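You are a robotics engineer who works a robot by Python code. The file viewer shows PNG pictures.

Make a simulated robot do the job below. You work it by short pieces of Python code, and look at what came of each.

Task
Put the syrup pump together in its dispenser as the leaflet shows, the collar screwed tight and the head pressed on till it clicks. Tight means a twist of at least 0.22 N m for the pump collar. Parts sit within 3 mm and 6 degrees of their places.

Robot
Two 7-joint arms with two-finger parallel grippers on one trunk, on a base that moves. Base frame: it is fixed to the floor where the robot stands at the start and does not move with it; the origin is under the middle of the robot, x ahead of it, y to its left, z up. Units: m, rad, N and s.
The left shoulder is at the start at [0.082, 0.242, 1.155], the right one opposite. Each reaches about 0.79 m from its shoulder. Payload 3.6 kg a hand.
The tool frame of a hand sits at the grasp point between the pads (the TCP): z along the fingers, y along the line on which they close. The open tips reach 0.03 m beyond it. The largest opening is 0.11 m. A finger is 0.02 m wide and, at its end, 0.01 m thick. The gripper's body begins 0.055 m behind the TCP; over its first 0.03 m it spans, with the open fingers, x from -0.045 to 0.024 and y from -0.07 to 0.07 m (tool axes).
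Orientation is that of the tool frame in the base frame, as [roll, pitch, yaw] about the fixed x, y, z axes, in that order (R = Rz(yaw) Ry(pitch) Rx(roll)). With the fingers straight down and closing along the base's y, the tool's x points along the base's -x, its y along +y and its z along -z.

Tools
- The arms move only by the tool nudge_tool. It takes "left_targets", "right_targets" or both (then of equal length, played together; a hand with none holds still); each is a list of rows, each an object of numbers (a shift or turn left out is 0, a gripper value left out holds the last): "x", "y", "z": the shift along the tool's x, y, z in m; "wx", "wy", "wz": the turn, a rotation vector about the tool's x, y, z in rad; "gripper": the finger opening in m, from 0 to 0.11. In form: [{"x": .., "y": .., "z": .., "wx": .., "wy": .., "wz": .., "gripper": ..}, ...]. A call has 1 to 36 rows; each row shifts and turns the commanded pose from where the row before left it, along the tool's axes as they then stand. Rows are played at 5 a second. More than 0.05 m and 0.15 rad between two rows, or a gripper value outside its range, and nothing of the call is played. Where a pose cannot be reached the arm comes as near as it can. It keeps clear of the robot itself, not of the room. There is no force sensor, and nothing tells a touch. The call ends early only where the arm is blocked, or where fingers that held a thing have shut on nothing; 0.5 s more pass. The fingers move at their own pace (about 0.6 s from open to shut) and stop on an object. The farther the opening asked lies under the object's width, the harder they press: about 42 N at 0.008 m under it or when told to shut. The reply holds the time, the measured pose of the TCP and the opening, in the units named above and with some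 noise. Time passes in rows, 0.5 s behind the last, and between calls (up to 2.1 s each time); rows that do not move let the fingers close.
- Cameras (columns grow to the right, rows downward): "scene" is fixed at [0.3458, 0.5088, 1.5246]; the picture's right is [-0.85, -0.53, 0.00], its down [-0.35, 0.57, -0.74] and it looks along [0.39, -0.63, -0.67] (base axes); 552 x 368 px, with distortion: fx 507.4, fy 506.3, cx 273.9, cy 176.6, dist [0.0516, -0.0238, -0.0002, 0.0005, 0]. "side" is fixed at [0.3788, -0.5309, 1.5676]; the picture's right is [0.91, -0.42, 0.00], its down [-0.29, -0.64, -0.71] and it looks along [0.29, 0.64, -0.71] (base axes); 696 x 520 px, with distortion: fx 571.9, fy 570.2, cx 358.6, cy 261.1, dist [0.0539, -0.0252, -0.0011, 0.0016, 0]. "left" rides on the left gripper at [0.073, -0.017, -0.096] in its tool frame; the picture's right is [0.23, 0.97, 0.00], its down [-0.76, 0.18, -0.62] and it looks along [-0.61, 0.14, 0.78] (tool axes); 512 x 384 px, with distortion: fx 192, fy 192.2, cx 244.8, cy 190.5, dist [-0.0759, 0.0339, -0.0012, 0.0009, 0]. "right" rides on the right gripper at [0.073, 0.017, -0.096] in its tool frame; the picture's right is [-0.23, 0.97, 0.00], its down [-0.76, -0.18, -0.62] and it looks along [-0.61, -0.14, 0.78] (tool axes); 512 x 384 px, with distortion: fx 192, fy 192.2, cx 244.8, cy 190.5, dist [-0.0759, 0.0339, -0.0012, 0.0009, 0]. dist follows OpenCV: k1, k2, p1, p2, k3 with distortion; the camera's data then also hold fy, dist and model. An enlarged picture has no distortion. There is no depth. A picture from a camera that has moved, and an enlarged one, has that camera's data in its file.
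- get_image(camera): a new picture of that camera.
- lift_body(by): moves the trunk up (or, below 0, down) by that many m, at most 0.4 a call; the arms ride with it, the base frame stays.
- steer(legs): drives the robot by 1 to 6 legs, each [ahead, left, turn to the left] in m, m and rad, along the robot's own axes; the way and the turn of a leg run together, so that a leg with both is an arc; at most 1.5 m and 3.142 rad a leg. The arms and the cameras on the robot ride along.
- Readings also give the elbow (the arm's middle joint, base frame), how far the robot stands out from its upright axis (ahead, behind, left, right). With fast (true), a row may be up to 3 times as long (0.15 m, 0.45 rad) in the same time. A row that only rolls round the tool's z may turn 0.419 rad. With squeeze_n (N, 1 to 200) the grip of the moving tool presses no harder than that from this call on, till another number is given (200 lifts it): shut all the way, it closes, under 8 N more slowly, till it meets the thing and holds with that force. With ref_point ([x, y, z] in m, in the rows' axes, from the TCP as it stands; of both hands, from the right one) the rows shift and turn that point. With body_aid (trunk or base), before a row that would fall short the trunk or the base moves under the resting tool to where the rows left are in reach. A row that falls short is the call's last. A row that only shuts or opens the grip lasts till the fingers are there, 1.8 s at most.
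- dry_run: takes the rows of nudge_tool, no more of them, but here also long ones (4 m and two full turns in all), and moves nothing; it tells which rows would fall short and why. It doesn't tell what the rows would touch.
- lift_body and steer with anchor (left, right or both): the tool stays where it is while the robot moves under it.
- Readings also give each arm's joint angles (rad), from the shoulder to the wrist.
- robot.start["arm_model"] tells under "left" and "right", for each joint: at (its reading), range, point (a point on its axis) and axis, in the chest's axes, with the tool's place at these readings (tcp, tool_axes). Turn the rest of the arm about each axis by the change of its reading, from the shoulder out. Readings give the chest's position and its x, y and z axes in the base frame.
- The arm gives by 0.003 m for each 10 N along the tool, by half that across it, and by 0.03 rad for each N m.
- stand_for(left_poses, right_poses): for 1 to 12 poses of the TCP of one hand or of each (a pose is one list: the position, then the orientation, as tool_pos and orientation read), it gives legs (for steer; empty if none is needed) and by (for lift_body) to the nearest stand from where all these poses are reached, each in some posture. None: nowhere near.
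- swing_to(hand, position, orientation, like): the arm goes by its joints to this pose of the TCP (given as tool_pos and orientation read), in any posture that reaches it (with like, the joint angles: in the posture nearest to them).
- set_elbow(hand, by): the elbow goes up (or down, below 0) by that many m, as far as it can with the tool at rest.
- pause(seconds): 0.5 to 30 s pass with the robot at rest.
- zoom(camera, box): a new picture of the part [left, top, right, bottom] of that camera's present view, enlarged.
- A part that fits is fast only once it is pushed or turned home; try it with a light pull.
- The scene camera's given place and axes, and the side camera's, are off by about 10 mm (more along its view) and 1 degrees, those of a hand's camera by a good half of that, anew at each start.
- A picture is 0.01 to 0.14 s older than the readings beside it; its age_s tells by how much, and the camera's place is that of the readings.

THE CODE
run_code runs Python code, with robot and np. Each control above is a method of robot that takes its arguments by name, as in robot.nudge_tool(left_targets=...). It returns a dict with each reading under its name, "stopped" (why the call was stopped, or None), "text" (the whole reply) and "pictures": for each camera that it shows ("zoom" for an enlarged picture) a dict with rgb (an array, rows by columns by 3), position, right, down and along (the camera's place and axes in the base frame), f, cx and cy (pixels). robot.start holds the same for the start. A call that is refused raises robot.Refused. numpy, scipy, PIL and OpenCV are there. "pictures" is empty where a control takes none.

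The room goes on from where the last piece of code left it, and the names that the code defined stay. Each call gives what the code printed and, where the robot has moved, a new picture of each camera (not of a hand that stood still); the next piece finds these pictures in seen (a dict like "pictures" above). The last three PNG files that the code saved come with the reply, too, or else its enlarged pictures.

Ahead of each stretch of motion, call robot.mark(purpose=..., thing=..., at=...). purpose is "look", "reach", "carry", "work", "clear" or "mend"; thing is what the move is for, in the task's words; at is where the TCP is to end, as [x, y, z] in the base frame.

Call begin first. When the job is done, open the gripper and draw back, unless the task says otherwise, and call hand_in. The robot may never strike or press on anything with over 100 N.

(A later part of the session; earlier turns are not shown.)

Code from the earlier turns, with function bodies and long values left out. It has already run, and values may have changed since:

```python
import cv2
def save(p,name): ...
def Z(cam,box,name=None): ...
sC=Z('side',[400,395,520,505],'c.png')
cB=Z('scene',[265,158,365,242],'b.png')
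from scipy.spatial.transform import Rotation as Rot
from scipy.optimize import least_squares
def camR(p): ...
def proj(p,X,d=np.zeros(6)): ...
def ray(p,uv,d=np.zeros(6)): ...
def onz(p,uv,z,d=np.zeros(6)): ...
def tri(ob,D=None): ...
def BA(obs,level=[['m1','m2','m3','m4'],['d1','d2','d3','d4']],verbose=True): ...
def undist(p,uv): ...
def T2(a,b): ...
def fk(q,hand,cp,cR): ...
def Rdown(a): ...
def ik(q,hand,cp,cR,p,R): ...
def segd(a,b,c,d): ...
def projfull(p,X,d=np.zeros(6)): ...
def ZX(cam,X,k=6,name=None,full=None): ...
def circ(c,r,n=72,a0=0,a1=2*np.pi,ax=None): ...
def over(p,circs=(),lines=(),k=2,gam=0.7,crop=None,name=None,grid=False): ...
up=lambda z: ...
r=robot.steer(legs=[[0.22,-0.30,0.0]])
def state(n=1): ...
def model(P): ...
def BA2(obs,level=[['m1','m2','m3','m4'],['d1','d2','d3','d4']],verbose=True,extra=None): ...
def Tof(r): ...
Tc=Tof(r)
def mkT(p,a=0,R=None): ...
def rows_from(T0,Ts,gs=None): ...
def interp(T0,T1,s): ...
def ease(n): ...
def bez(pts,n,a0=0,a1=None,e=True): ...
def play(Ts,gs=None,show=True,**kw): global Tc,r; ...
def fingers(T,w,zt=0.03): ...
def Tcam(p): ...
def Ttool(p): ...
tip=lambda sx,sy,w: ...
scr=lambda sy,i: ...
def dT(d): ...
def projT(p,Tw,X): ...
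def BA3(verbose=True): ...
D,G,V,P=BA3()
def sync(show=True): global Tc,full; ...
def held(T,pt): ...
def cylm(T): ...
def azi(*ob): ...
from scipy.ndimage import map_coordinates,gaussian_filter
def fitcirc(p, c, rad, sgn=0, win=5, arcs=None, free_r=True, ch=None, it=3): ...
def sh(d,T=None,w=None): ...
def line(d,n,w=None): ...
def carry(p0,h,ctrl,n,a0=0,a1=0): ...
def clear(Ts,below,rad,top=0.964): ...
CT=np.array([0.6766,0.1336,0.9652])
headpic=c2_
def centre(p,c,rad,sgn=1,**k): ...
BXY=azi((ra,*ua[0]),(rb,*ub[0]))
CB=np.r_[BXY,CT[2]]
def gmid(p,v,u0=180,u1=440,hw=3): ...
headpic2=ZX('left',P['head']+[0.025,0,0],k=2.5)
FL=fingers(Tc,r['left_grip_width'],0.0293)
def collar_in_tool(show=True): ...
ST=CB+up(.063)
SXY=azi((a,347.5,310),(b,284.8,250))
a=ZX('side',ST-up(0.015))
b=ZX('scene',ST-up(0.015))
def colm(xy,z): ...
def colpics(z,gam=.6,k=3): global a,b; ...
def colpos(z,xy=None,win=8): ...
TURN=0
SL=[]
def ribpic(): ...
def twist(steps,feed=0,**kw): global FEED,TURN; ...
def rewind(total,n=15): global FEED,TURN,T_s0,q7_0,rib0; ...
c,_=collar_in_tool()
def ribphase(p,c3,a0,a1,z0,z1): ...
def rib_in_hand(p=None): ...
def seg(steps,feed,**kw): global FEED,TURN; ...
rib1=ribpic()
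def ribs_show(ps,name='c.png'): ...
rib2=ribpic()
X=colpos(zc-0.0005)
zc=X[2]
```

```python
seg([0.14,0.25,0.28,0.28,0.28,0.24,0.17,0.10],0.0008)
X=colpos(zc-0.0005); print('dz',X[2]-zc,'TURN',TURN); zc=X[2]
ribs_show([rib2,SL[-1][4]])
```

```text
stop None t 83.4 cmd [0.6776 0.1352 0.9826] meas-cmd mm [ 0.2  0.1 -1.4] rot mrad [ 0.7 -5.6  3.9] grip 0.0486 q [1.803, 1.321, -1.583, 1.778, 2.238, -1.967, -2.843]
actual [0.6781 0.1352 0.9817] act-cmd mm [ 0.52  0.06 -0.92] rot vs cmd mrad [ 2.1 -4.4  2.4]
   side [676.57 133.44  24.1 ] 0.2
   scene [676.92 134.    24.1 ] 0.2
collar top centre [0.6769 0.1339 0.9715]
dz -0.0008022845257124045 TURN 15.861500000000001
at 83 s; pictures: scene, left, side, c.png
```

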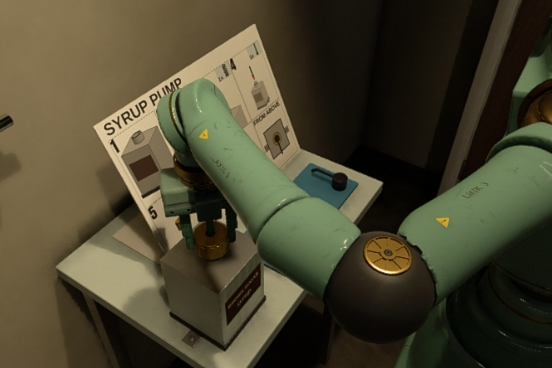

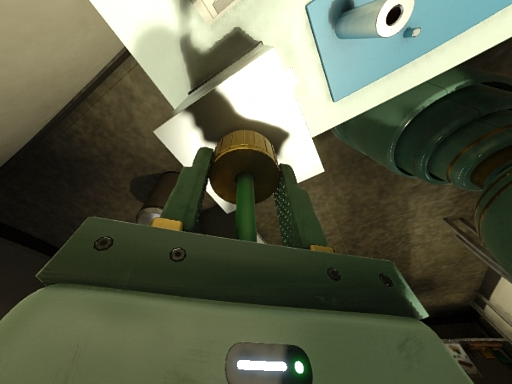

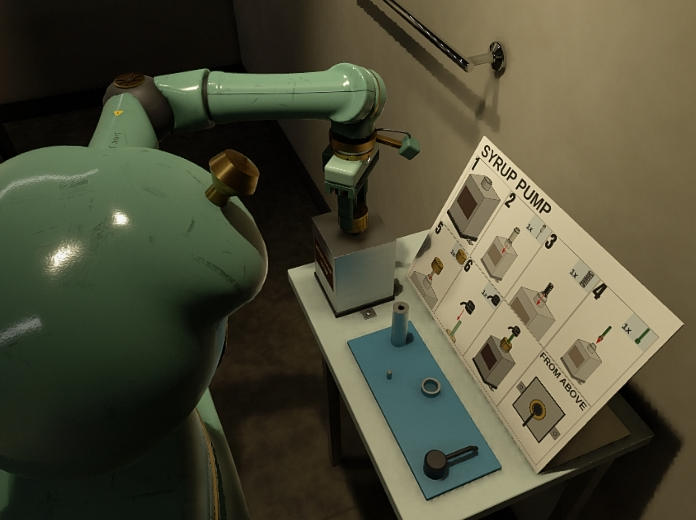

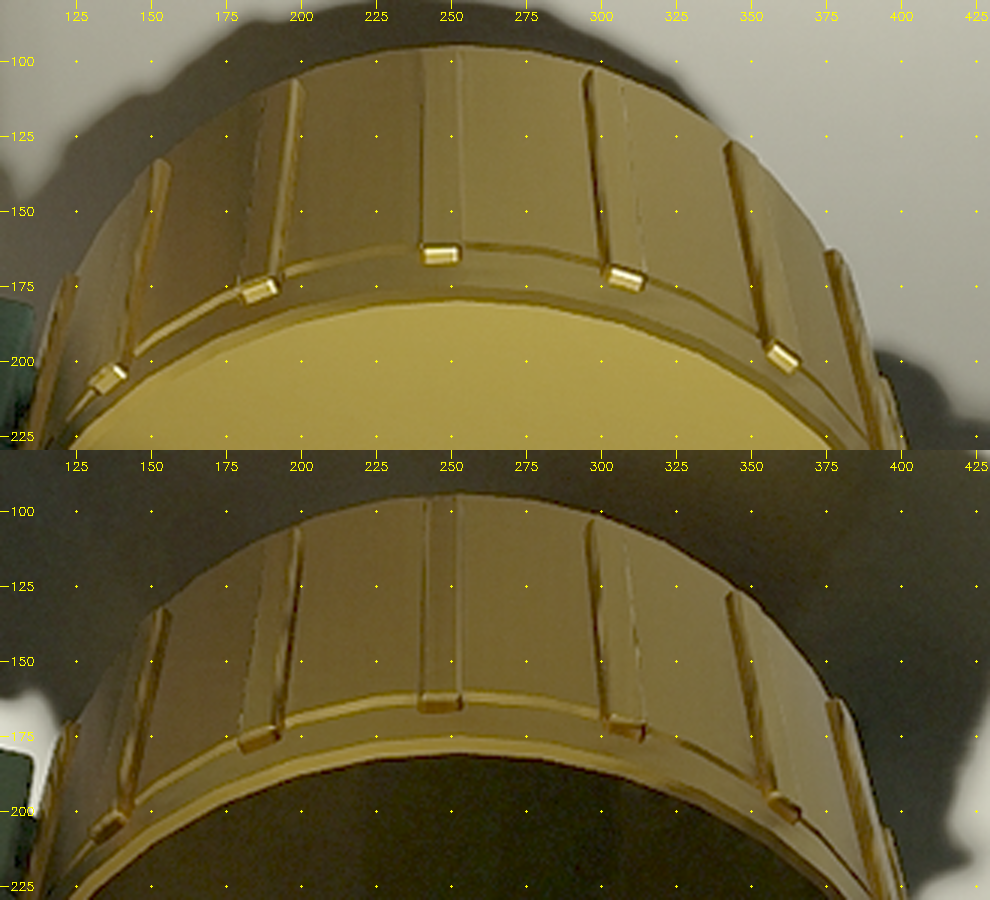

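```python
rewind(5.22)
play([Tc.copy()],[0.0],squeeze_n=12); sync()
rib3=ribpic()
seg([0.14,0.25,0.28,0.28,0.28,0.24,0.17,0.10],0.0008)
X=colpos(zc-0.0005); print('dz',X[2]-zc,'TURN',TURN); zc=X[2]
ribs_show([rib3,SL[-1][4]])
```

```text
stop None t 87.3 cmd [0.6781 0.1352 0.9817] meas-cmd mm [-0.7 -0.2 -0.4] rot mrad [-2.6  1.5  6.7] grip 0.0624 q [2.241, 1.293, -2.11, 1.784, 2.246, -1.791, 2.285]
actual [0.6769 0.1326 0.9829] act-cmd mm [-1.27 -2.68  1.22] rot vs cmd mrad [-2.  -2.9  4.9]
stop None t 88.7 cmd [0.6769 0.1326 0.9829] meas-cmd mm [ 0.6  2.4 -1.7] rot mrad [-1.9  3.7 -2.1] grip 0.0485 q [2.238, 1.293, -2.107, 1.78, 2.248, -1.791, 2.279]
actual [0.6777 0.135  0.9812] act-cmd mm [ 0.83  2.4  -1.66] rot vs cmd mrad [-1.9  4.4 -3.4]
stop None t 90.8 cmd [0.6777 0.135  0.9804] meas-cmd mm [-0.7 -0.2 -0.1] rot mrad [1.7 1.9 0.1] grip 0.0485 q [2.077, 1.309, -1.911, 1.778, 2.244, -1.864, 0.578]
actual [0.678  0.1339 0.9817] act-cmd mm [ 0.33 -1.01  1.26] rot vs cmd mrad [ 2.2  2.3 -2.1]
   side [676.49 133.41  24.1 ] 0.2
   scene [676.84 133.99  24.1 ] 0.3
collar top centre [0.6768 0.1338 0.9707]
dz -0.0008145000657387991 TURN 17.6015
at 91 s; pictures: scene, left, side, c.png
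```

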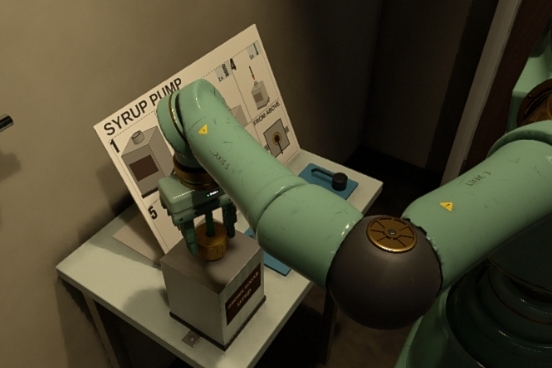

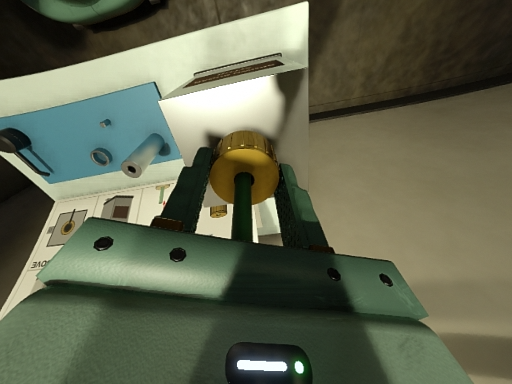

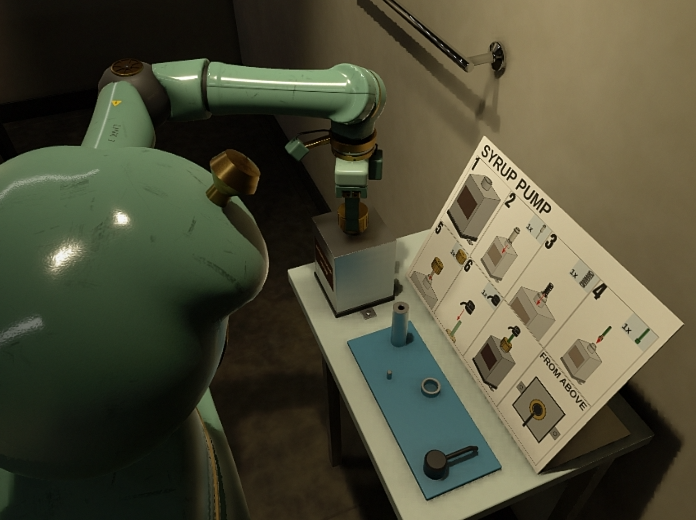

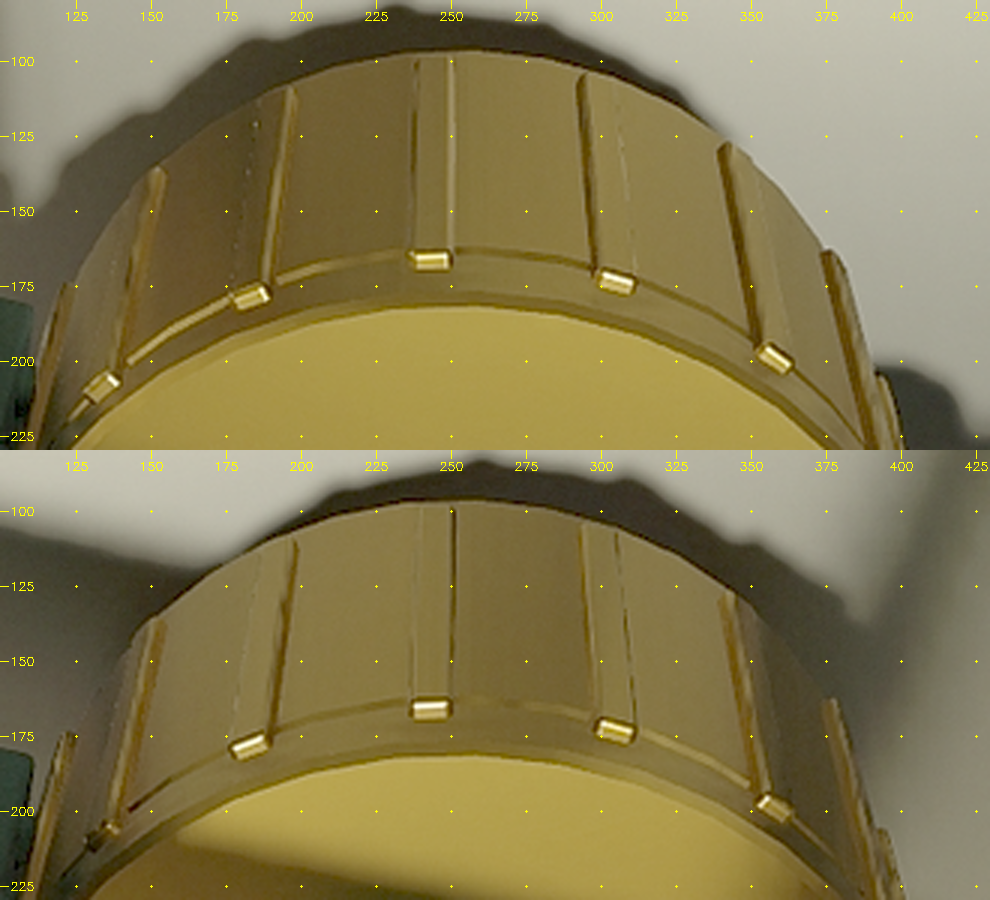

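```python
seg([0.14,0.25,0.28,0.26,0.22,0.18,0.15,0.12,0.08,0.06],0.0007)
X=colpos(zc-0.0005); print('dz',X[2]-zc,'TURN',TURN); zc=X[2]
ribs_show([rib3,SL[-1][4]])
```

```text
stop None t 93.1 cmd [0.678  0.1339 0.981 ] meas-cmd mm [-0.6 -0.1 -0.5] rot mrad [ 3.4 -5.4 11.2] grip 0.0476 q [1.909, 1.321, -1.716, 1.784, 2.231, -1.918, -1.119]
actual [0.6783 0.1336 0.9819] act-cmd mm [ 0.24 -0.31  0.93] rot vs cmd mrad [ 1.4 -7.4  9.6]
   side [676.62 133.6   24.1 ] 0.2
   scene [676.87 133.92  24.1 ] 0.3
collar top centre [0.6768 0.1338 0.97  ]
dz -0.0006693970528927062 TURN 19.3415
at 93 s; pictures: scene, left, side, c.png
```

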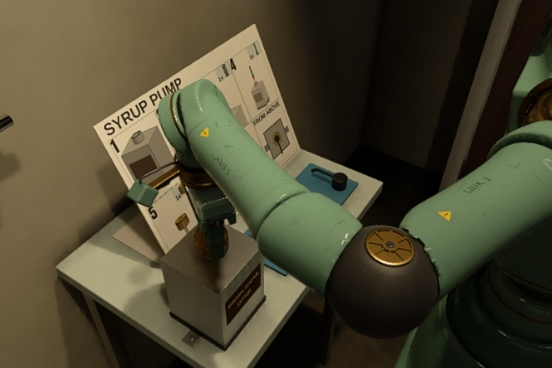

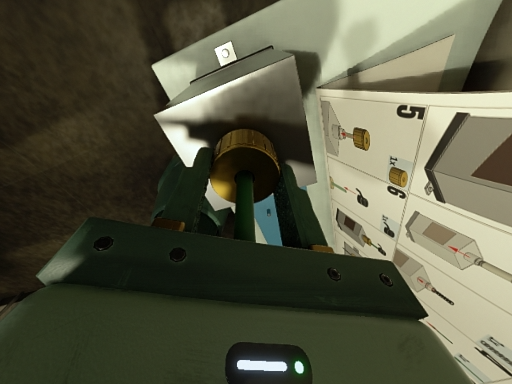

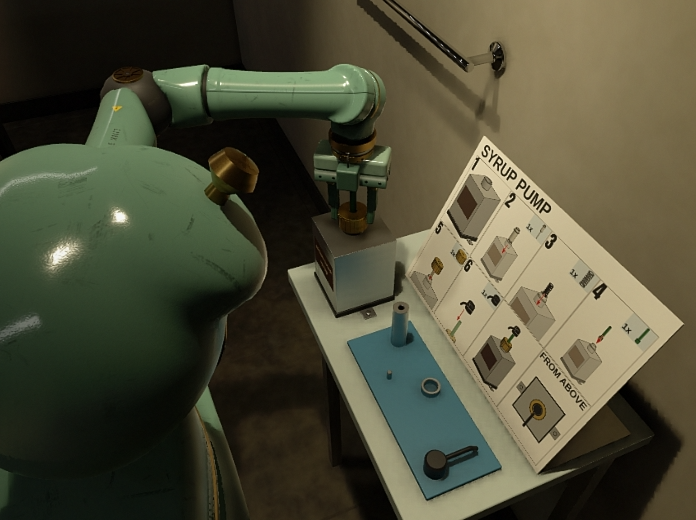

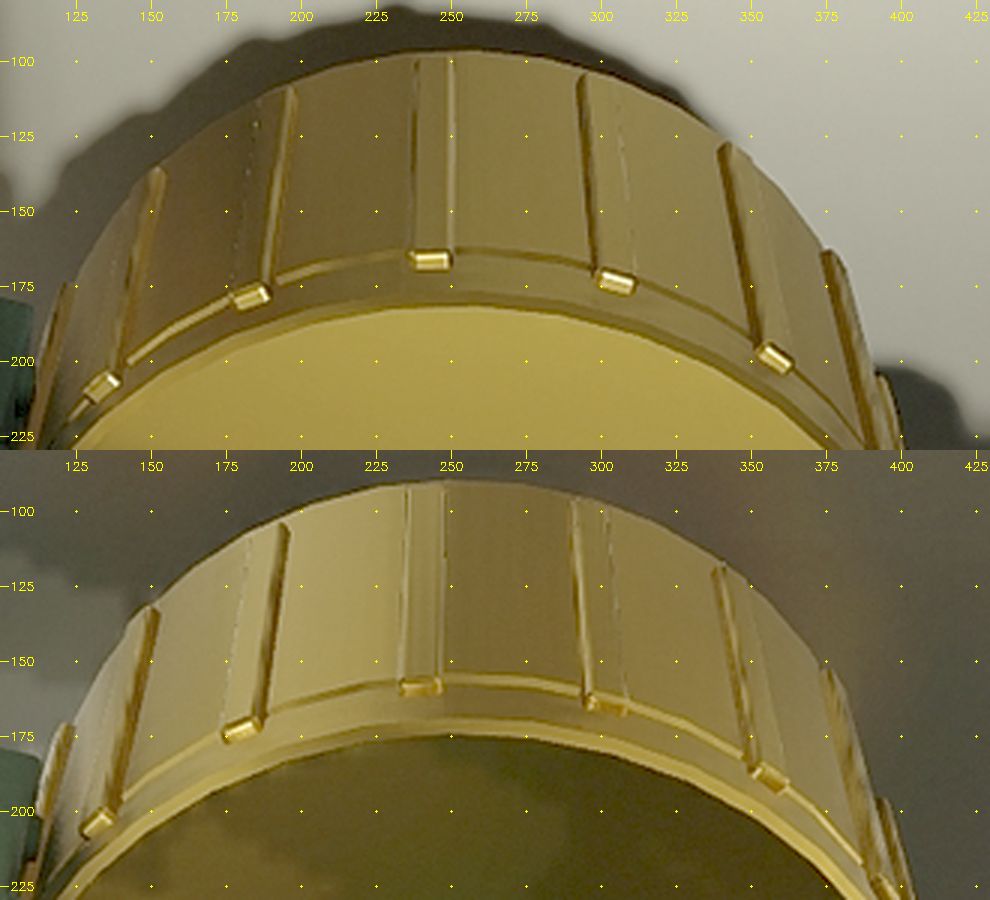

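```python
for i,s in enumerate(SL): print(i,round(s[0],2),np.round(Rot.from_matrix(s[2][:3,:3]@Rdown(0).T).as_euler('zyx'),4),s[3])
LA,LB_,LC=T2((485,136),(94,126)),T2((683,323),(254,24)),T2((538,473),(300,151))
nL=np.cross(LB_-LA,LC-LA);nL/=np.linalg.norm(nL)
def relpose(p0,p1,regions):
    K=np.array([[p0['f'],0,p0['cx']],[0,p0['fy'],p0['cy']],[0,0,1]]);dist=np.array(p0['dist'])
    def prep(p):
        g=np.log(p['rgb'].astype(float).mean(2)+8); g=gaussian_filter(g,.6)-gaussian_filter(g,4); return np.clip(128+g*300,0,255).astype(np.uint8)
    g0,g1=prep(p0),prep(p1); T0=Tcam(p0)@dT(D['left']); X=[];U=[]
    for poly,(n,d) in regions:
        m=np.zeros_like(g0);cv2.fillPoly(m,[np.array(poly)],255)
        f=cv2.goodFeaturesToTrack(g0,120,0.05,5,mask=m); f1,st,er=cv2.calcOpticalFlowPyrLK(g0,g1,f,None,winSize=(15,15),maxLevel=2)
        f=f[st[:,0]==1];f1=f1[st[:,0]==1]; v=np.c_[cv2.undistortPoints(f,K,dist)[:,0],np.ones(len(f))]@T0[:3,:3].T
        X.append(T0[:3,3]+v*((d-T0[:3,3]@n)/(v@n))[:,None]);U.append(f1[:,0])
    X=np.vstack(X);U=np.vstack(U)
    def res(x):
        T=T0.copy();T[:3,:3]=Rot.from_rotvec(x[3:]).as_matrix()@T[:3,:3];T[:3,3]+=x[:3]
        return (cv2.projectPoints((X-T[:3,3])@T[:3,:3],np.zeros(3),np.zeros(3),K,dist)[0][:,0]-U).ravel()
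    s=least_squares(res,np.zeros(6),loss='cauchy',f_scale=0.2,x_scale=1e-3); return np.round(s.x*1e3,2),len(X),round(float(np.median(np.abs(s.fun))),3)
ez=np.array([0,0,1.])
reg2=[([(335,100),(510,95),(510,380),(450,330),(340,230)],(nL,nL@LA)),([(5,5),(200,5),(140,60),(145,190),(5,230)],(ez,0))]
reg1=[([(5,5),(15,30),(100,40),(150,5),(250,5),(5,85)],(ez,0)),([(320,5),(505,5),(505,65),(320,105)],(ez,0)),([(70,115),(115,110),(118,170),(70,170)],(ez,.795)),([(55,210),(150,185),(150,215),(50,245)],(nL,nL@LA))]
print('stop1: stroke2->3',relpose(SL[2][5],SL[5][5],reg1),'3->4',relpose(SL[5][5],SL[8][5],reg1))
print('stop2: stroke2->3',relpose(SL[3][5],SL[6][5],reg2),'3->4',relpose(SL[6][5],SL[9][5],reg2))
tight0=[ZX('side',CB),ZX('scene',CB)]
```

```text
0 3.14 [-1.6466  0.0028 -0.0022] [2.005, 1.316, -1.801, 1.777, 2.264, -1.925, -0.569]
1 5.42 [2.3604 0.0007 0.0039] [1.833, 1.323, -1.599, 1.784, 2.253, -1.983, -2.81]
2 7.16 [-0.4674  0.0029 -0.0001] [2.066, 1.311, -1.887, 1.78, 2.251, -1.883, 0.59]
3 8.9 [-2.2045  0.004  -0.0047] [1.937, 1.319, -1.733, 1.778, 2.251, -1.932, -1.124]
4 10.64 [ 2.3358  0.0006 -0.0014] [1.772, 1.325, -1.541, 1.782, 2.241, -1.983, -2.838]
5 12.38 [-0.468   0.0026 -0.0013] [2.066, 1.312, -1.89, 1.782, 2.246, -1.878, 0.588]
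6 14.12 [-2.2095  0.0053 -0.0019] [1.902, 1.319, -1.7, 1.777, 2.244, -1.936, -1.127]
7 15.86 [2.336  0.0009 0.0002] [1.803, 1.321, -1.583, 1.778, 2.238, -1.967, -2.843]
8 17.6 [-0.4678  0.0047 -0.0014] [2.077, 1.309, -1.911, 1.778, 2.244, -1.864, 0.578]
9 19.34 [-2.1983 -0.0027  0.    ] [1.909, 1.321, -1.716, 1.784, 2.231, -1.918, -1.119]
stop1: stroke2->3 (array([-0.09, -0.46, -2.1 ,  0.57, -0.79,  0.28]), 251, 0.063) 3->4 (array([ 0.16,  0.09, -2.38, -1.52,  2.6 , -0.72]), 227, 0.079)
stop2: stroke2->3 (array([ 0.14, -0.12, -1.9 ,  0.25,  0.46, -1.89]), 216, 0.044) 3->4 (array([-1.78, -0.53, -1.16,  3.6 , -5.43, 11.49]), 214, 0.051)
at 93 s; pictures: 316_zoom.png, 317_zoom.png
```

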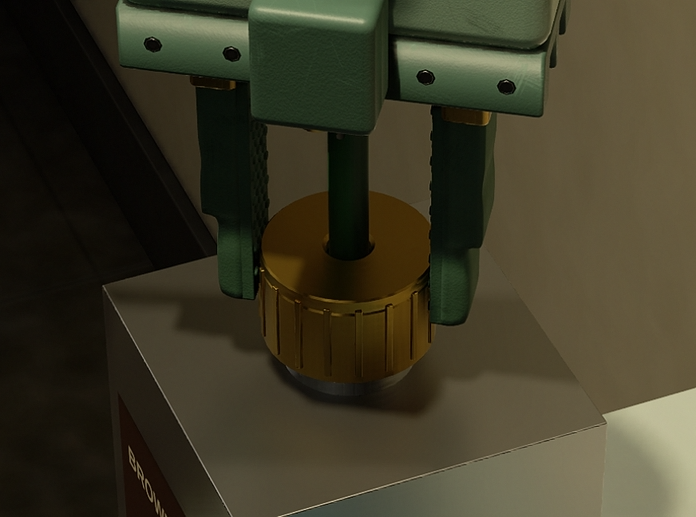

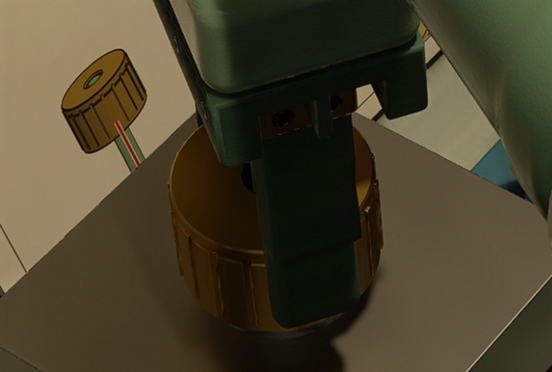

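```python
seg([0.02,0.03,0.03,0.02],0.0,squeeze_n=18)
X=colpos(zc); print('dz',X[2]-zc,'TURN',TURN); zc=X[2]
ribs_show([SL[-2][4],SL[-1][4]])
tight1=[ZX('side',CB),ZX('scene',CB)]
save(np.vstack([over(p,crop=(250,270,450,400),k=4,gam=.5,grid=25) for p in (tight0[0],tight1[0])]),'a.png')
def warp_rot(p,w):
    K=np.array([[p['f'],0,p['cx']],[0,p['fy'],p['cy']],[0,0,1]]);dist=np.array(p['dist'])
    uv=np.stack(np.meshgrid(np.arange(512.),np.arange(384.)),-1).reshape(-1,1,2); v=np.c_[cv2.undistortPoints(uv,K,dist)[:,0],np.ones(len(uv))]
    R0=(Tcam(p)@dT(D['left']))[:3,:3]; Rw=Rot.from_rotvec(w).as_matrix()
    m=cv2.projectPoints(v@(R0.T@Rw@R0).T,np.zeros(3),np.zeros(3),K,dist)[0].reshape(384,512,2).astype(np.float32)
    q=dict(p);q['rgb']=cv2.remap(p['rgb'],m[...,0],m[...,1],cv2.INTER_CUBIC);return q
print('extra lag',relpose(SL[9][5],warp_rot(SL[10][5],[0,0,0.1]),reg2))
```

```text
stop None t 94.1 cmd [0.6783 0.1336 0.9819] meas-cmd mm [-1.   0.2 -1.5] rot mrad [-0.3  0.9 10.7] grip 0.0481 q [1.899, 1.321, -1.703, 1.784, 2.231, -1.922, -1.208]
actual [0.6772 0.1341 0.9812] act-cmd mm [-1.04  0.45 -0.74] rot vs cmd mrad [0.3 2.8 8.3]
   side [676.71 133.77  24.1 ] 0.21
   scene [676.95 133.84  24.1 ] 0.21
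collar top centre [0.6768 0.1339 0.97  ]
dz -2.292875202380973e-05 TURN 19.4415
extra lag (array([ 6.15, -3.2 , -0.11,  0.07,  0.58,  9.69]), 204, 0.073)
at 94 s; pictures: scene, left, side, c.png, a.png
```

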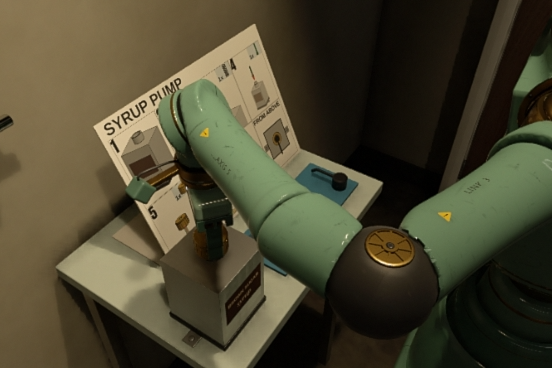

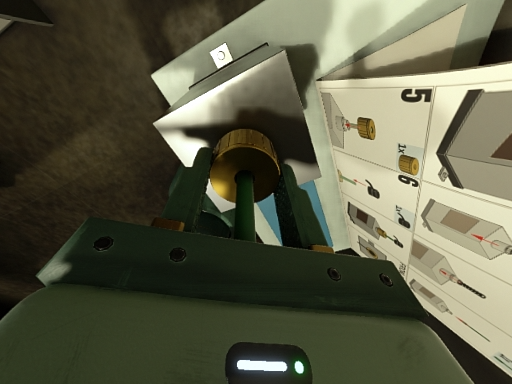

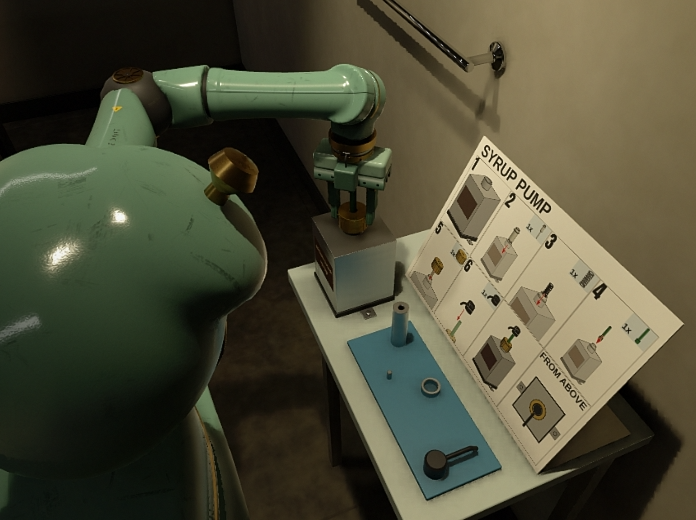

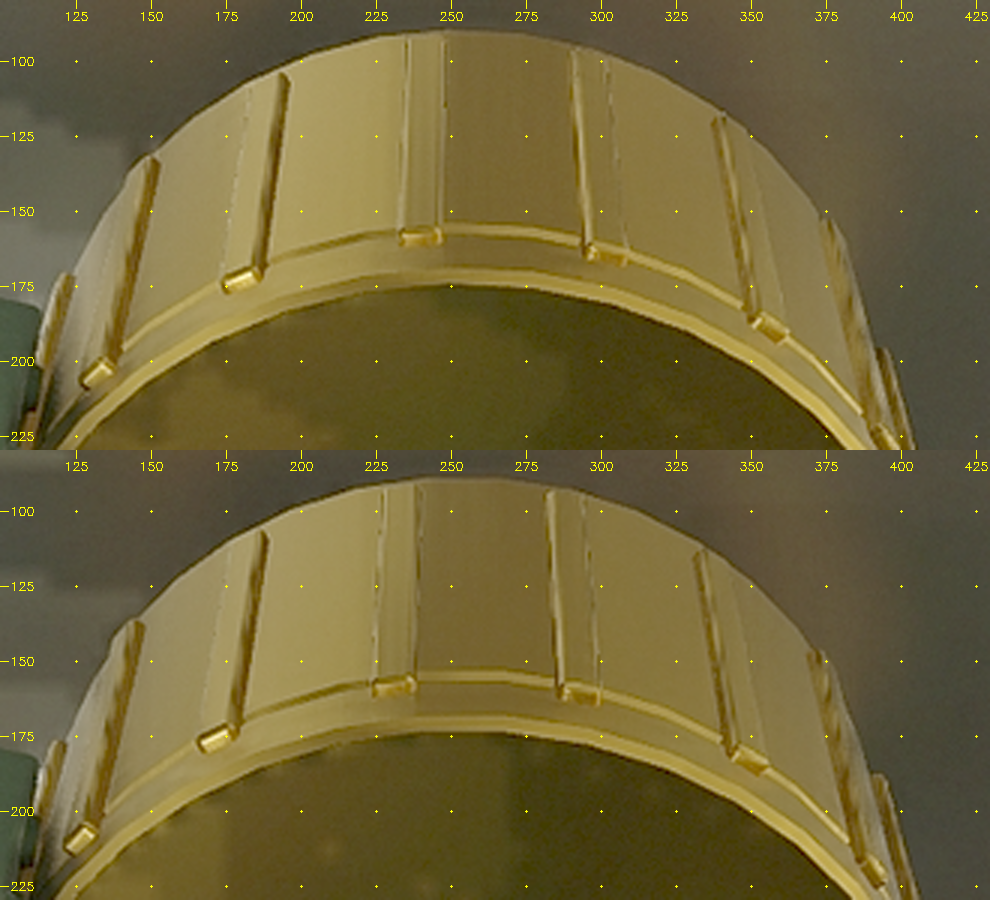

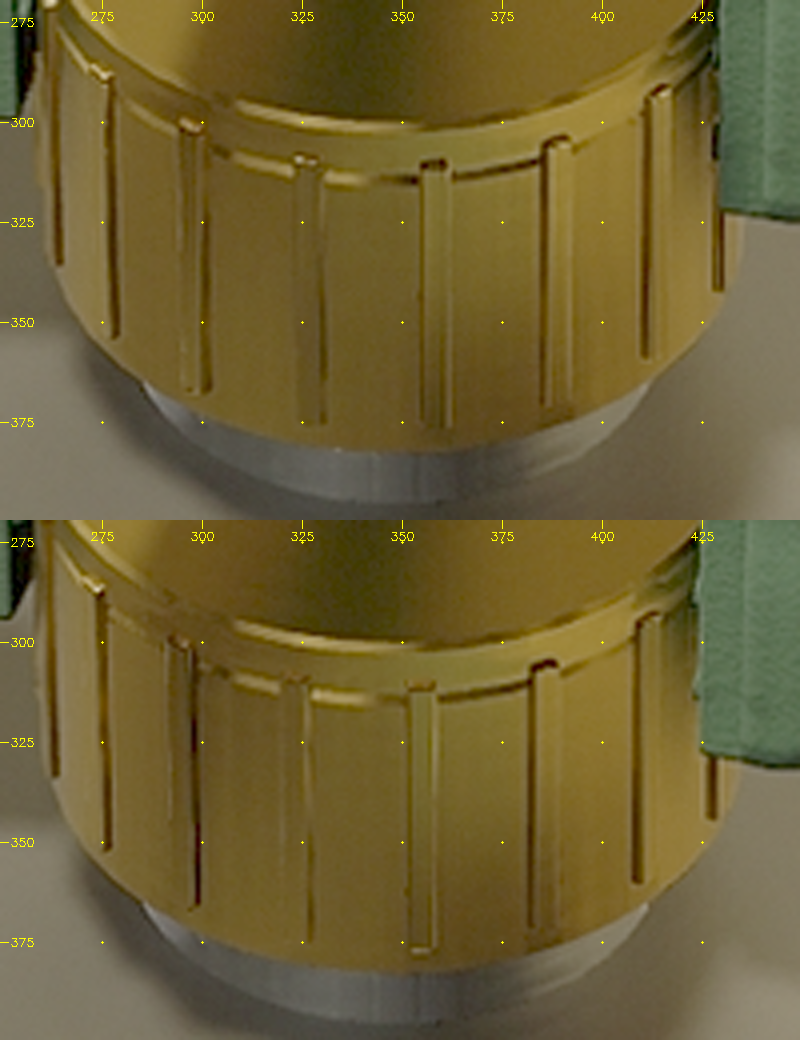

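```python
hb=tri([(sC,397,250),(cB,282,52)],D); ht=tri([(sC,428,252),(cB,263,56)],D); hc=tri([(sC,236,304),(cB,386,84)],D); print(hb,ht,hc)
for X in (hb,ht): print(np.degrees(np.arctan2(X[1]-hc[1],X[0]-hc[0])))
for p,uv in((headpic,(189,248)),(headpic2,(178,228))):
    fc,e=fitcirc(p,P['head']+up(.0005),.0128,-1,win=8); X=onz(p,uv,hb[2],D['left']); print(fc,e,X,np.degrees(np.arctan2(X[1]-fc[1]/1e3,X[0]-fc[0]/1e3)))
d1=(P['d2']-P['d1']+P['d3']-P['d4']); d2=(P['d4']-P['d1']+P['d3']-P['d2']); print('dispenser yaw',np.degrees(np.arctan2(d1[1],d1[0])),np.degrees(np.arctan2(-d2[0],d2[1])))
def yawof(T): return Rot.from_matrix(T[:3,:3]@Rdown(0).T).as_euler('zyx')[0]
def handpts(T,w):
    g=lambda xs,ys,zs:np.stack(np.meshgrid(xs,ys,zs),-1).reshape(-1,3)
    L=np.linspace
    Q=np.vstack([g(L(-.012,.012,7),s*L(w/2,w/2+.017,4),L(-.055,.03,18)) for s in(1,-1)]+[g(L(-.045,.024,14),L(-.07,.07,28),[-.055,-.085]),g(L(.05,.1,4),L(-.04,.01,4),[-.08,-.12])])
    return Q@T[:3,:3].T+T[:3,3]
def clr(Ts,w,T0=None):
    Ts=[Tc if T0 is None else T0]+Ts; o={}
    for i in range(len(Ts)-1):
        for s in np.linspace(0,1,5):
            Q=handpts(interp(Ts[i],Ts[i+1],s),w)
            for nm,cxy,rr,zt in[('stem',BXY,.0055,1.029),('collar',BXY,.025,.97),('box',BXY,.075,.93),('holder',P['cyl'][:2],.013,.88)]:
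                d=np.hypot(np.maximum(np.linalg.norm(Q[:,:2]-cxy,axis=1)-rr,0),np.maximum(Q[:,2]-zt,0)).min(); o[nm]=round(min(o.get(nm,9),float(d)),4)
            o['leaf']=round(min(o.get('leaf',9),float(np.abs((Q-LA)@nL).min())),4)
    return o
p0=Tc[:3,3].copy(); p1=np.r_[P['head'][:2]+[0.0005,0.0005],0.8165+0.041]
YH=-np.pi+np.radians(-1.9)
Ts=carry(p0,0.035,[p0+up(0.14),np.r_[p1[:2],1.09],p1],17,yawof(Tc),YH); print(clr(Ts,0.062)); print(np.array([T[:3,3] for T in Ts]))
print(robot.dry_run(left_targets=rows_from(Tc,Ts))['text'])
```

```text
[ 0.6896 -0.2365  0.8084] [ 0.7006 -0.2379  0.8   ] [ 0.6343 -0.2342  0.8161]
-2.3775035026899203
-3.175095287321345
[ 635.17 -234.18   12.93] 0.09 [ 0.6885 -0.2369  0.8084] -2.90579692029565
[ 634.74 -233.88   13.04] 0.09 [ 0.6868 -0.2367  0.8084] -3.0442495782037167
dispenser yaw -1.8601532662616695 -1.9499739407749976
{'stem': 0.0072, 'collar': 0.0058, 'box': 0.0212, 'holder': 0.1208, 'leaf': 0.0897}
[[ 0.6772  0.1341  0.9907]
 [ 0.6772  0.1341  1.0087]
 [ 0.6768  0.1303  1.0335]
 [ 0.6743  0.1088  1.0559]
 [ 0.6703  0.0747  1.0688]
 [ 0.6657  0.0346  1.0735]
 [ 0.6606 -0.0086  1.0713]
 [ 0.6555 -0.0528  1.0627]
 [ 0.6505 -0.0958  1.0479]
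 [ 0.6459 -0.1358  1.0271]
 [ 0.6419 -0.1704  1.001 ]
 [ 0.6387 -0.1976  0.9709]
 [ 0.6365 -0.2164  0.9394]
 [ 0.6352 -0.2273  0.9098]
 [ 0.6347 -0.2322  0.8849]
 [ 0.6345 -0.2338  0.867 ]
 [ 0.6345 -0.234   0.8575]]
every row is in reach
at 94 s; pictures: scene, side
```

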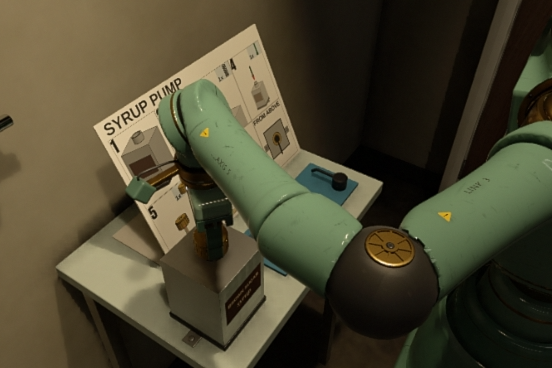

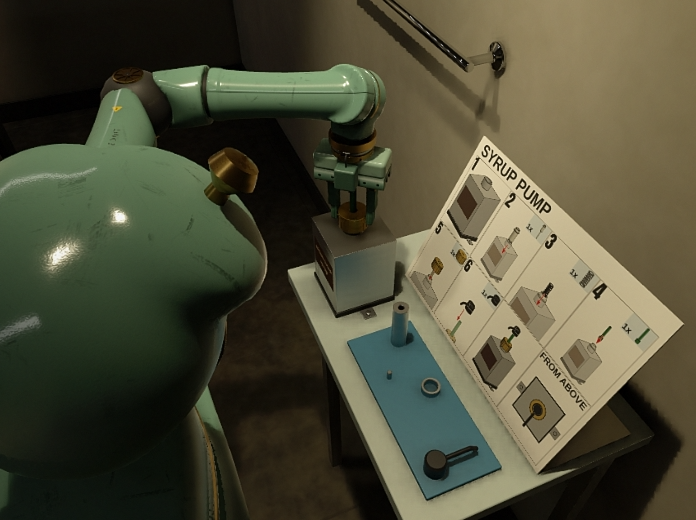

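```python
YH=-np.pi+np.radians(-2.8)
robot.mark(purpose='clear',thing='pump collar',at=list(Tc[:3,3]+up(0.08)))
f_before=full
play([Tc.copy()],[0.064]); sync()
print('spring-back',relpose(f_before,full,reg2)); X=colpos(zc)
robot.mark(purpose='reach',thing='pump head',at=list(P['head']+up(0.008)))
p0=Tc[:3,3].copy()
Ts=carry(p0,0.055,[p0+up(0.15),np.r_[p1[:2],1.08],p1],17,yawof(Tc),YH); o=clr(Ts,0.064); print(o); assert o['stem']>0.012
play(Ts,[None]*9+list(np.linspace(0.061,0.05,8))); sync()
FL=fingers(Tc,r['left_grip_width'],0.0293)
c=ZX('left',P['head']+[0.02,0,0],k=2.5); a=ZX('side',P['head']+up(.02))
print('head',fitcirc(c,P['head']+up(.0005),.0129,-1,win=12))
b=ZX('scene',CT+up(0.03))
over(a,model(P),FL,name='a.png',grid=50,crop=(150,100,550,450),gam=.5);over(b,[(ST,.0055)],name='b.png',grid=25,gam=.6,crop=(150,30,410,368),k=2);over(c,model(P),FL,name='c.png',grid=50);
```

```text
stop None t 94.7 cmd [0.6772 0.1341 0.9812] meas-cmd mm [ 0.3 -0.2  0.7] rot mrad [ -0.7  -0.5 -14.6] grip 0.0642 q [1.895, 1.319, -1.702, 1.782, 2.231, -1.922, -1.227]
actual [0.6778 0.1344 0.9806] act-cmd mm [ 0.55  0.27 -0.62] rot vs cmd mrad [  0.3   2.8 -15. ]
spring-back (array([  2.04,  -0.63,  -0.55,  -0.46,   0.74, -18.41]), 235, 0.074)
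   side [676.67 133.8   24.1 ] 0.21
   scene [676.95 133.83  24.1 ] 0.45
collar top centre [0.6768 0.1339 0.97  ]
{'stem': 0.0065, 'collar': 0.0066, 'box': 0.0204, 'holder': 0.1198, 'leaf': 0.0892}
Traceback (most recent call last):
  File "code55", line 9, in <module>
    Ts=carry(p0,0.055,[p0+up(0.15),np.r_[p1[:2],1.08],p1],17,yawof(Tc),YH); o=clr(Ts,0.064); print(o); assert o['stem']>0.012
                                                                                                              ^^^^^^^^^^^^^^^
AssertionError
at 95 s; pictures: scene, left, side, 330_zoom.png, 331_zoom.png
```

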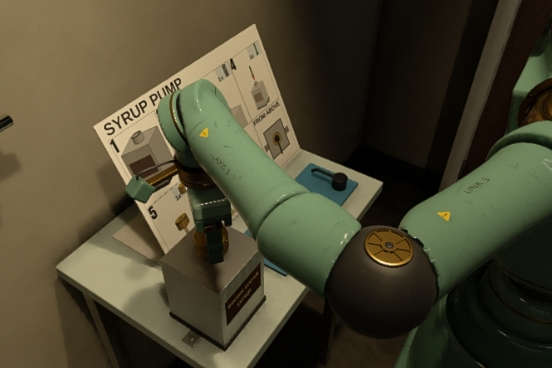

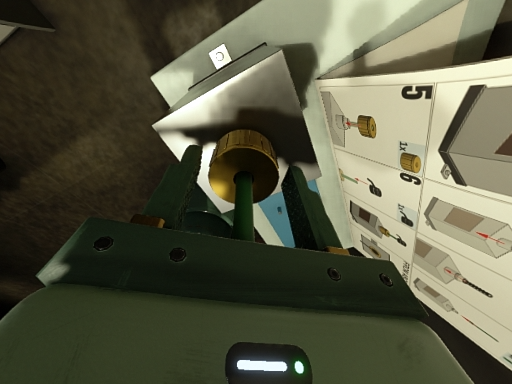

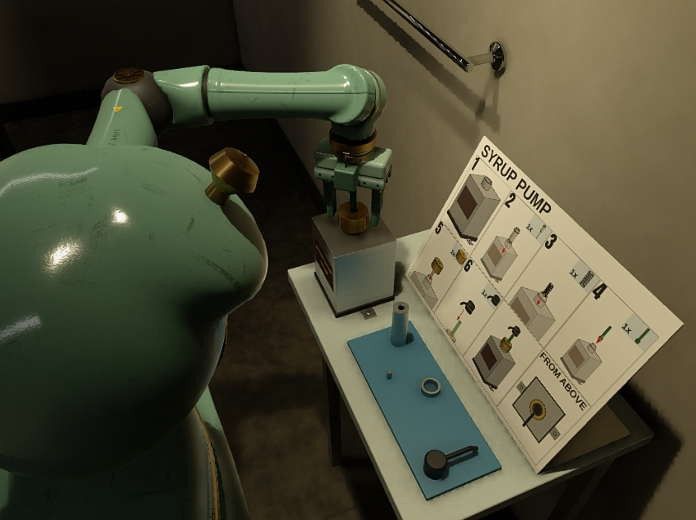

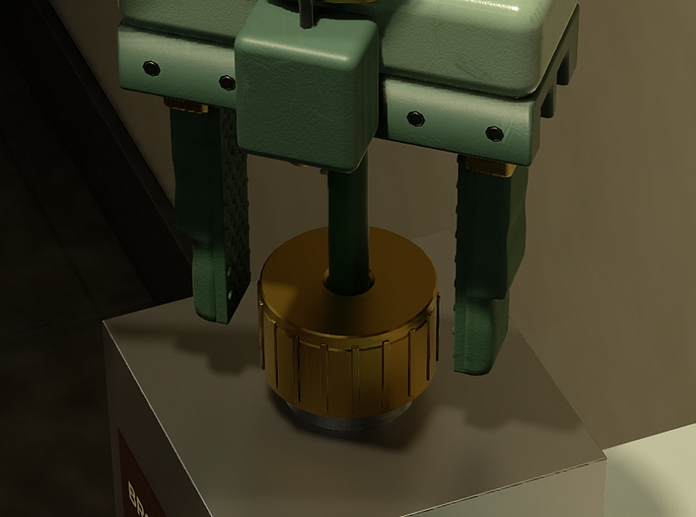

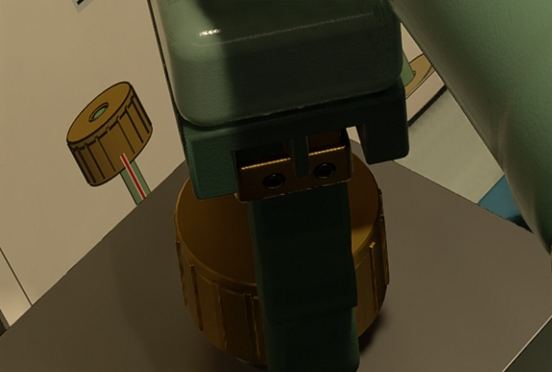

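```python
o=clr(Ts[2:],0.064,Ts[1]); print(o); assert o['stem']>0.012
play(Ts,[None]*9+list(np.linspace(0.061,0.05,8))); sync()
FL=fingers(Tc,r['left_grip_width'],0.0293)
c=ZX('left',P['head']+[0.02,0,0],k=2.5); a=ZX('side',P['head']+up(.02))
print('head',fitcirc(c,P['head']+up(.0005),.0129,-1,win=12))
b=ZX('scene',CT+up(0.03))
over(a,model(P),FL,name='a.png',grid=50,crop=(150,100,550,450),gam=.5);over(b,[(ST,.0055)],name='b.png',grid=25,gam=.6,crop=(150,30,410,368),k=2);over(c,model(P),FL,name='c.png',grid=50);
```

```text
{'stem': 0.0144, 'collar': 0.011, 'box': 0.0488, 'holder': 0.1337, 'leaf': 0.0892}
stop None t 98.7 cmd [ 0.6345 -0.234   0.8575] meas-cmd mm [-0.9 -0.8  0. ] rot mrad [ 3.5 -1.2 -0.1] grip 0.049 q [1.56, 0.438, -1.71, 1.929, 1.859, -1.719, -1.145]
actual [ 0.6348 -0.2361  0.8577] act-cmd mm [ 0.36 -2.12  0.17] rot vs cmd mrad [4.3 0.4 0.3]
head (array([ 634.17, -235.19,   14.36]), 1.19)
at 99 s; pictures: scene, left, side, a.png, b.png, c.png
```

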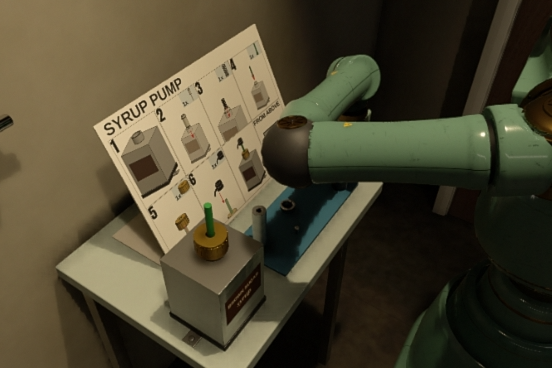

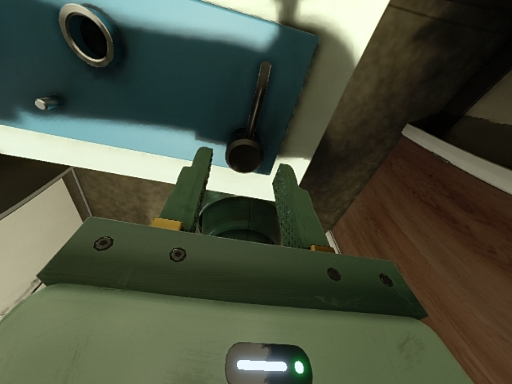

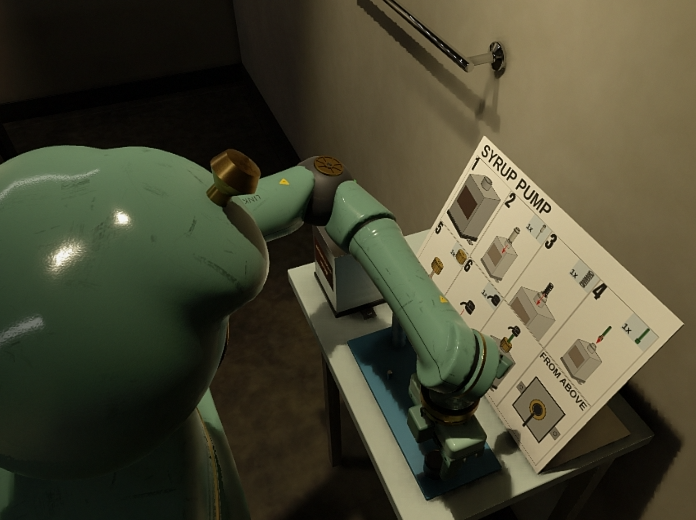

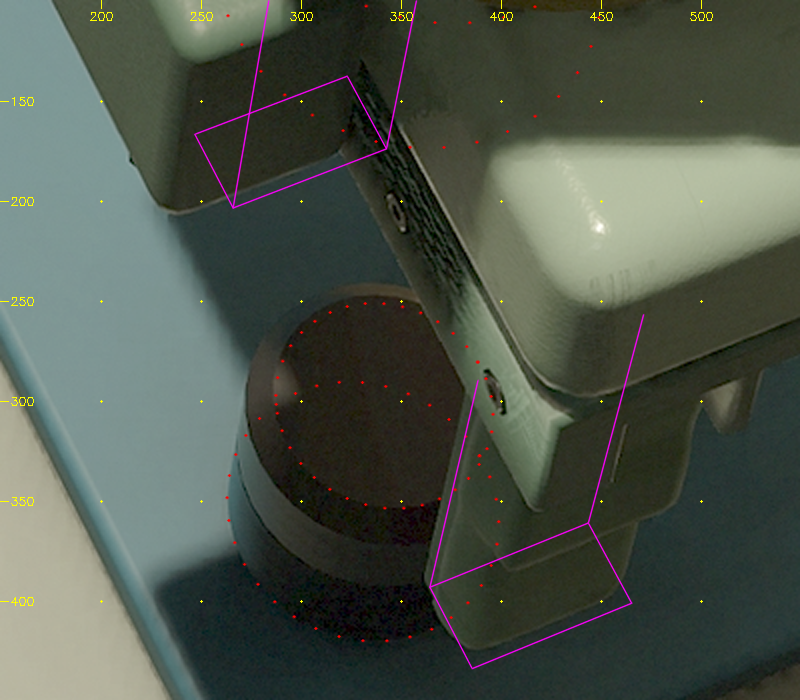

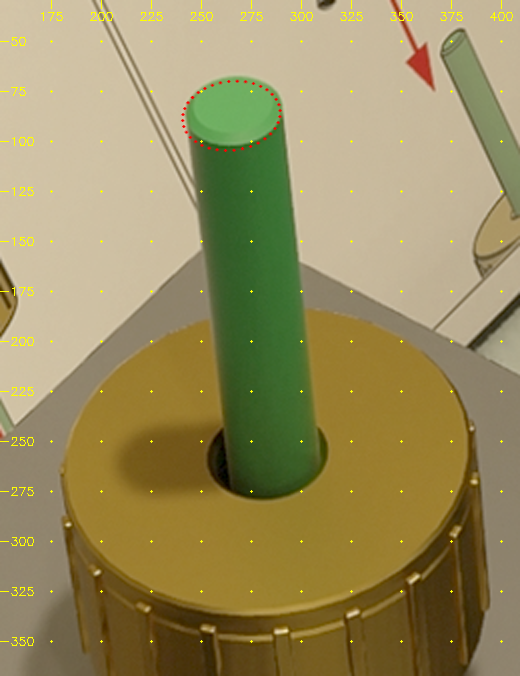

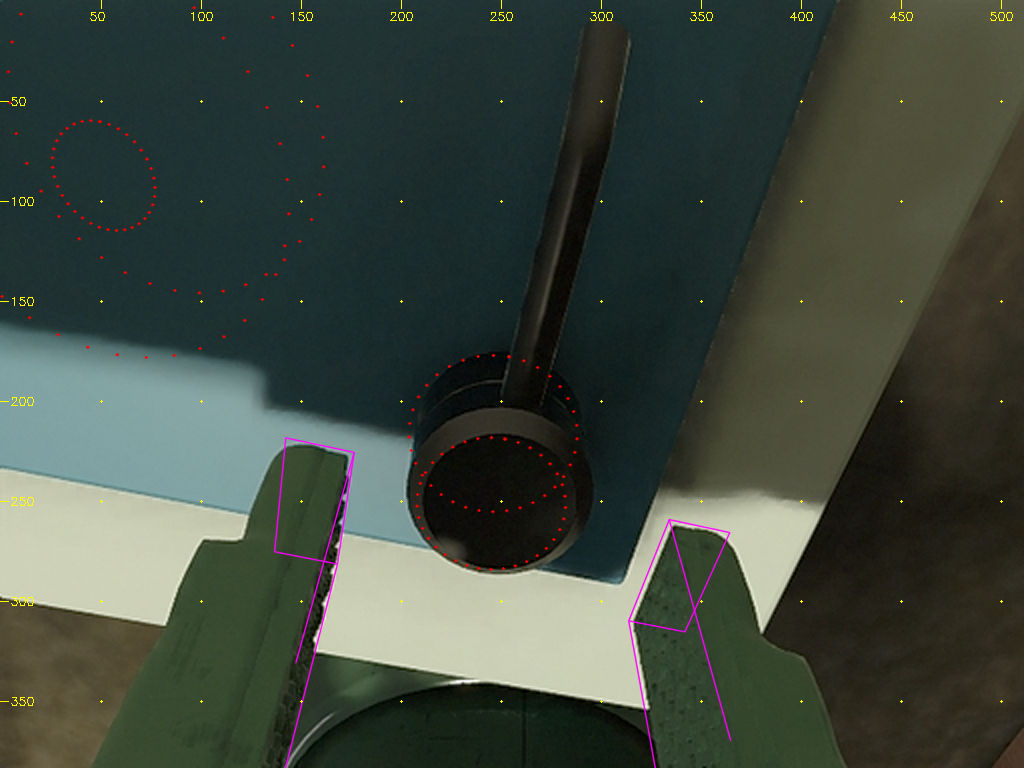

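```python
Ts=line([-0.0007,0.0006,-0.0338],5,w=[-0.002,0,0])
play(Ts+[Ts[-1]],[0.049,0.046,0.043,0.04,0.04,0.0],squeeze_n=42); sync()
assert 0.028<r['left_grip_width']<0.034
hg0=Z('left',[165,45,355,205]); hg0['cam']='left'; T_hg=Tc.copy()
robot.mark(purpose='carry',thing='pump head',at=list(ST+up(0.022)))
p0=Tc[:3,3].copy(); pe=np.array([0.6772,0.1335,1.0285+0.016+0.034])
y0=yawof(Tc); y0=y0-2*np.pi if y0>0 else y0; YF=np.radians(-1.8)
n=26; Ts=carry(p0,0.012,[p0+up(0.26),pe+[0,-0.08,0.06],pe],n)
wy=np.clip(np.minimum(np.arange(n)-0.6,n-np.arange(n)-0.3)/2.0,0,1); wy=np.cumsum(wy)/wy.sum(); print(np.diff(wy).max()*(YF-y0))
Ts=[mkT(T[:3,3],y0+(YF-y0)*s) for T,s in zip(Ts,wy)]
print(clear(Ts,.035,.07,1.029),clr(Ts,0.032))
d=robot.dry_run(left_targets=rows_from(Tc,Ts)); print(d['text']); assert 'every row is in reach' in d['text'] and clear(Ts,.035,.07,1.029)['neck']>0.01
play(Ts); sync()
hg1=Z('left',[165,45,355,205]); hg1['cam']='left'
def headm(xy,zb): return [(np.r_[xy,zb],.0158),(np.r_[xy,zb+.023],.016),(np.r_[xy,zb+.027],.013)]
a=ZX('side',ST+up(0.01)); b=ZX('scene',ST+up(0.015))
ck=headm(SXY,Tc[2,3]-.034)+[(np.r_[SXY,ST[2]],.0055)]
over(a,ck,name='a.png',grid=25,gam=.5,crop=(240,100,460,350),k=4);over(b,ck,name='b.png',grid=25,gam=.5,crop=(160,20,400,290),k=4);save(np.hstack([hg0['rgb'],hg1['rgb']]),'c.png')
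```

```text
stop None t 100.6 cmd [ 0.6341 -0.2355  0.8239] meas-cmd mm [-0.6  2.1 -0.2] rot mrad [-3.  -2.4  1.5] grip 0.0308 q [1.482, 0.435, -1.728, 1.89, 1.758, -1.674, -1.183]
actual [ 0.6337 -0.2355  0.8245] act-cmd mm [-0.37  0.04  0.58] rot vs cmd mrad [-3.3 -1.2  0.6]
0.13671282077397692
{'box': 0.1135, 'neck': 0.0145, 'holder': 0.1541} {'stem': 0.0221, 'collar': 0.0785, 'box': 0.1185, 'holder': 0.1404, 'leaf': 0.0766}
every row is in reach
stop None t 106.2 cmd [0.6772 0.1335 1.0785] meas-cmd mm [ 0.1  2.8 -2.1] rot mrad [-4.6 -0.9 -2.2] grip 0.0308 q [2.525, 1.229, -2.185, 1.707, 2.519, -2.051, 1.068]
actual [0.6791 0.1359 1.0783] act-cmd mm [ 1.89  2.43 -0.22] rot vs cmd mrad [-4.  -0.5 -2.8]
at 106 s; pictures: scene, left, side, a.png, b.png, c.png
```

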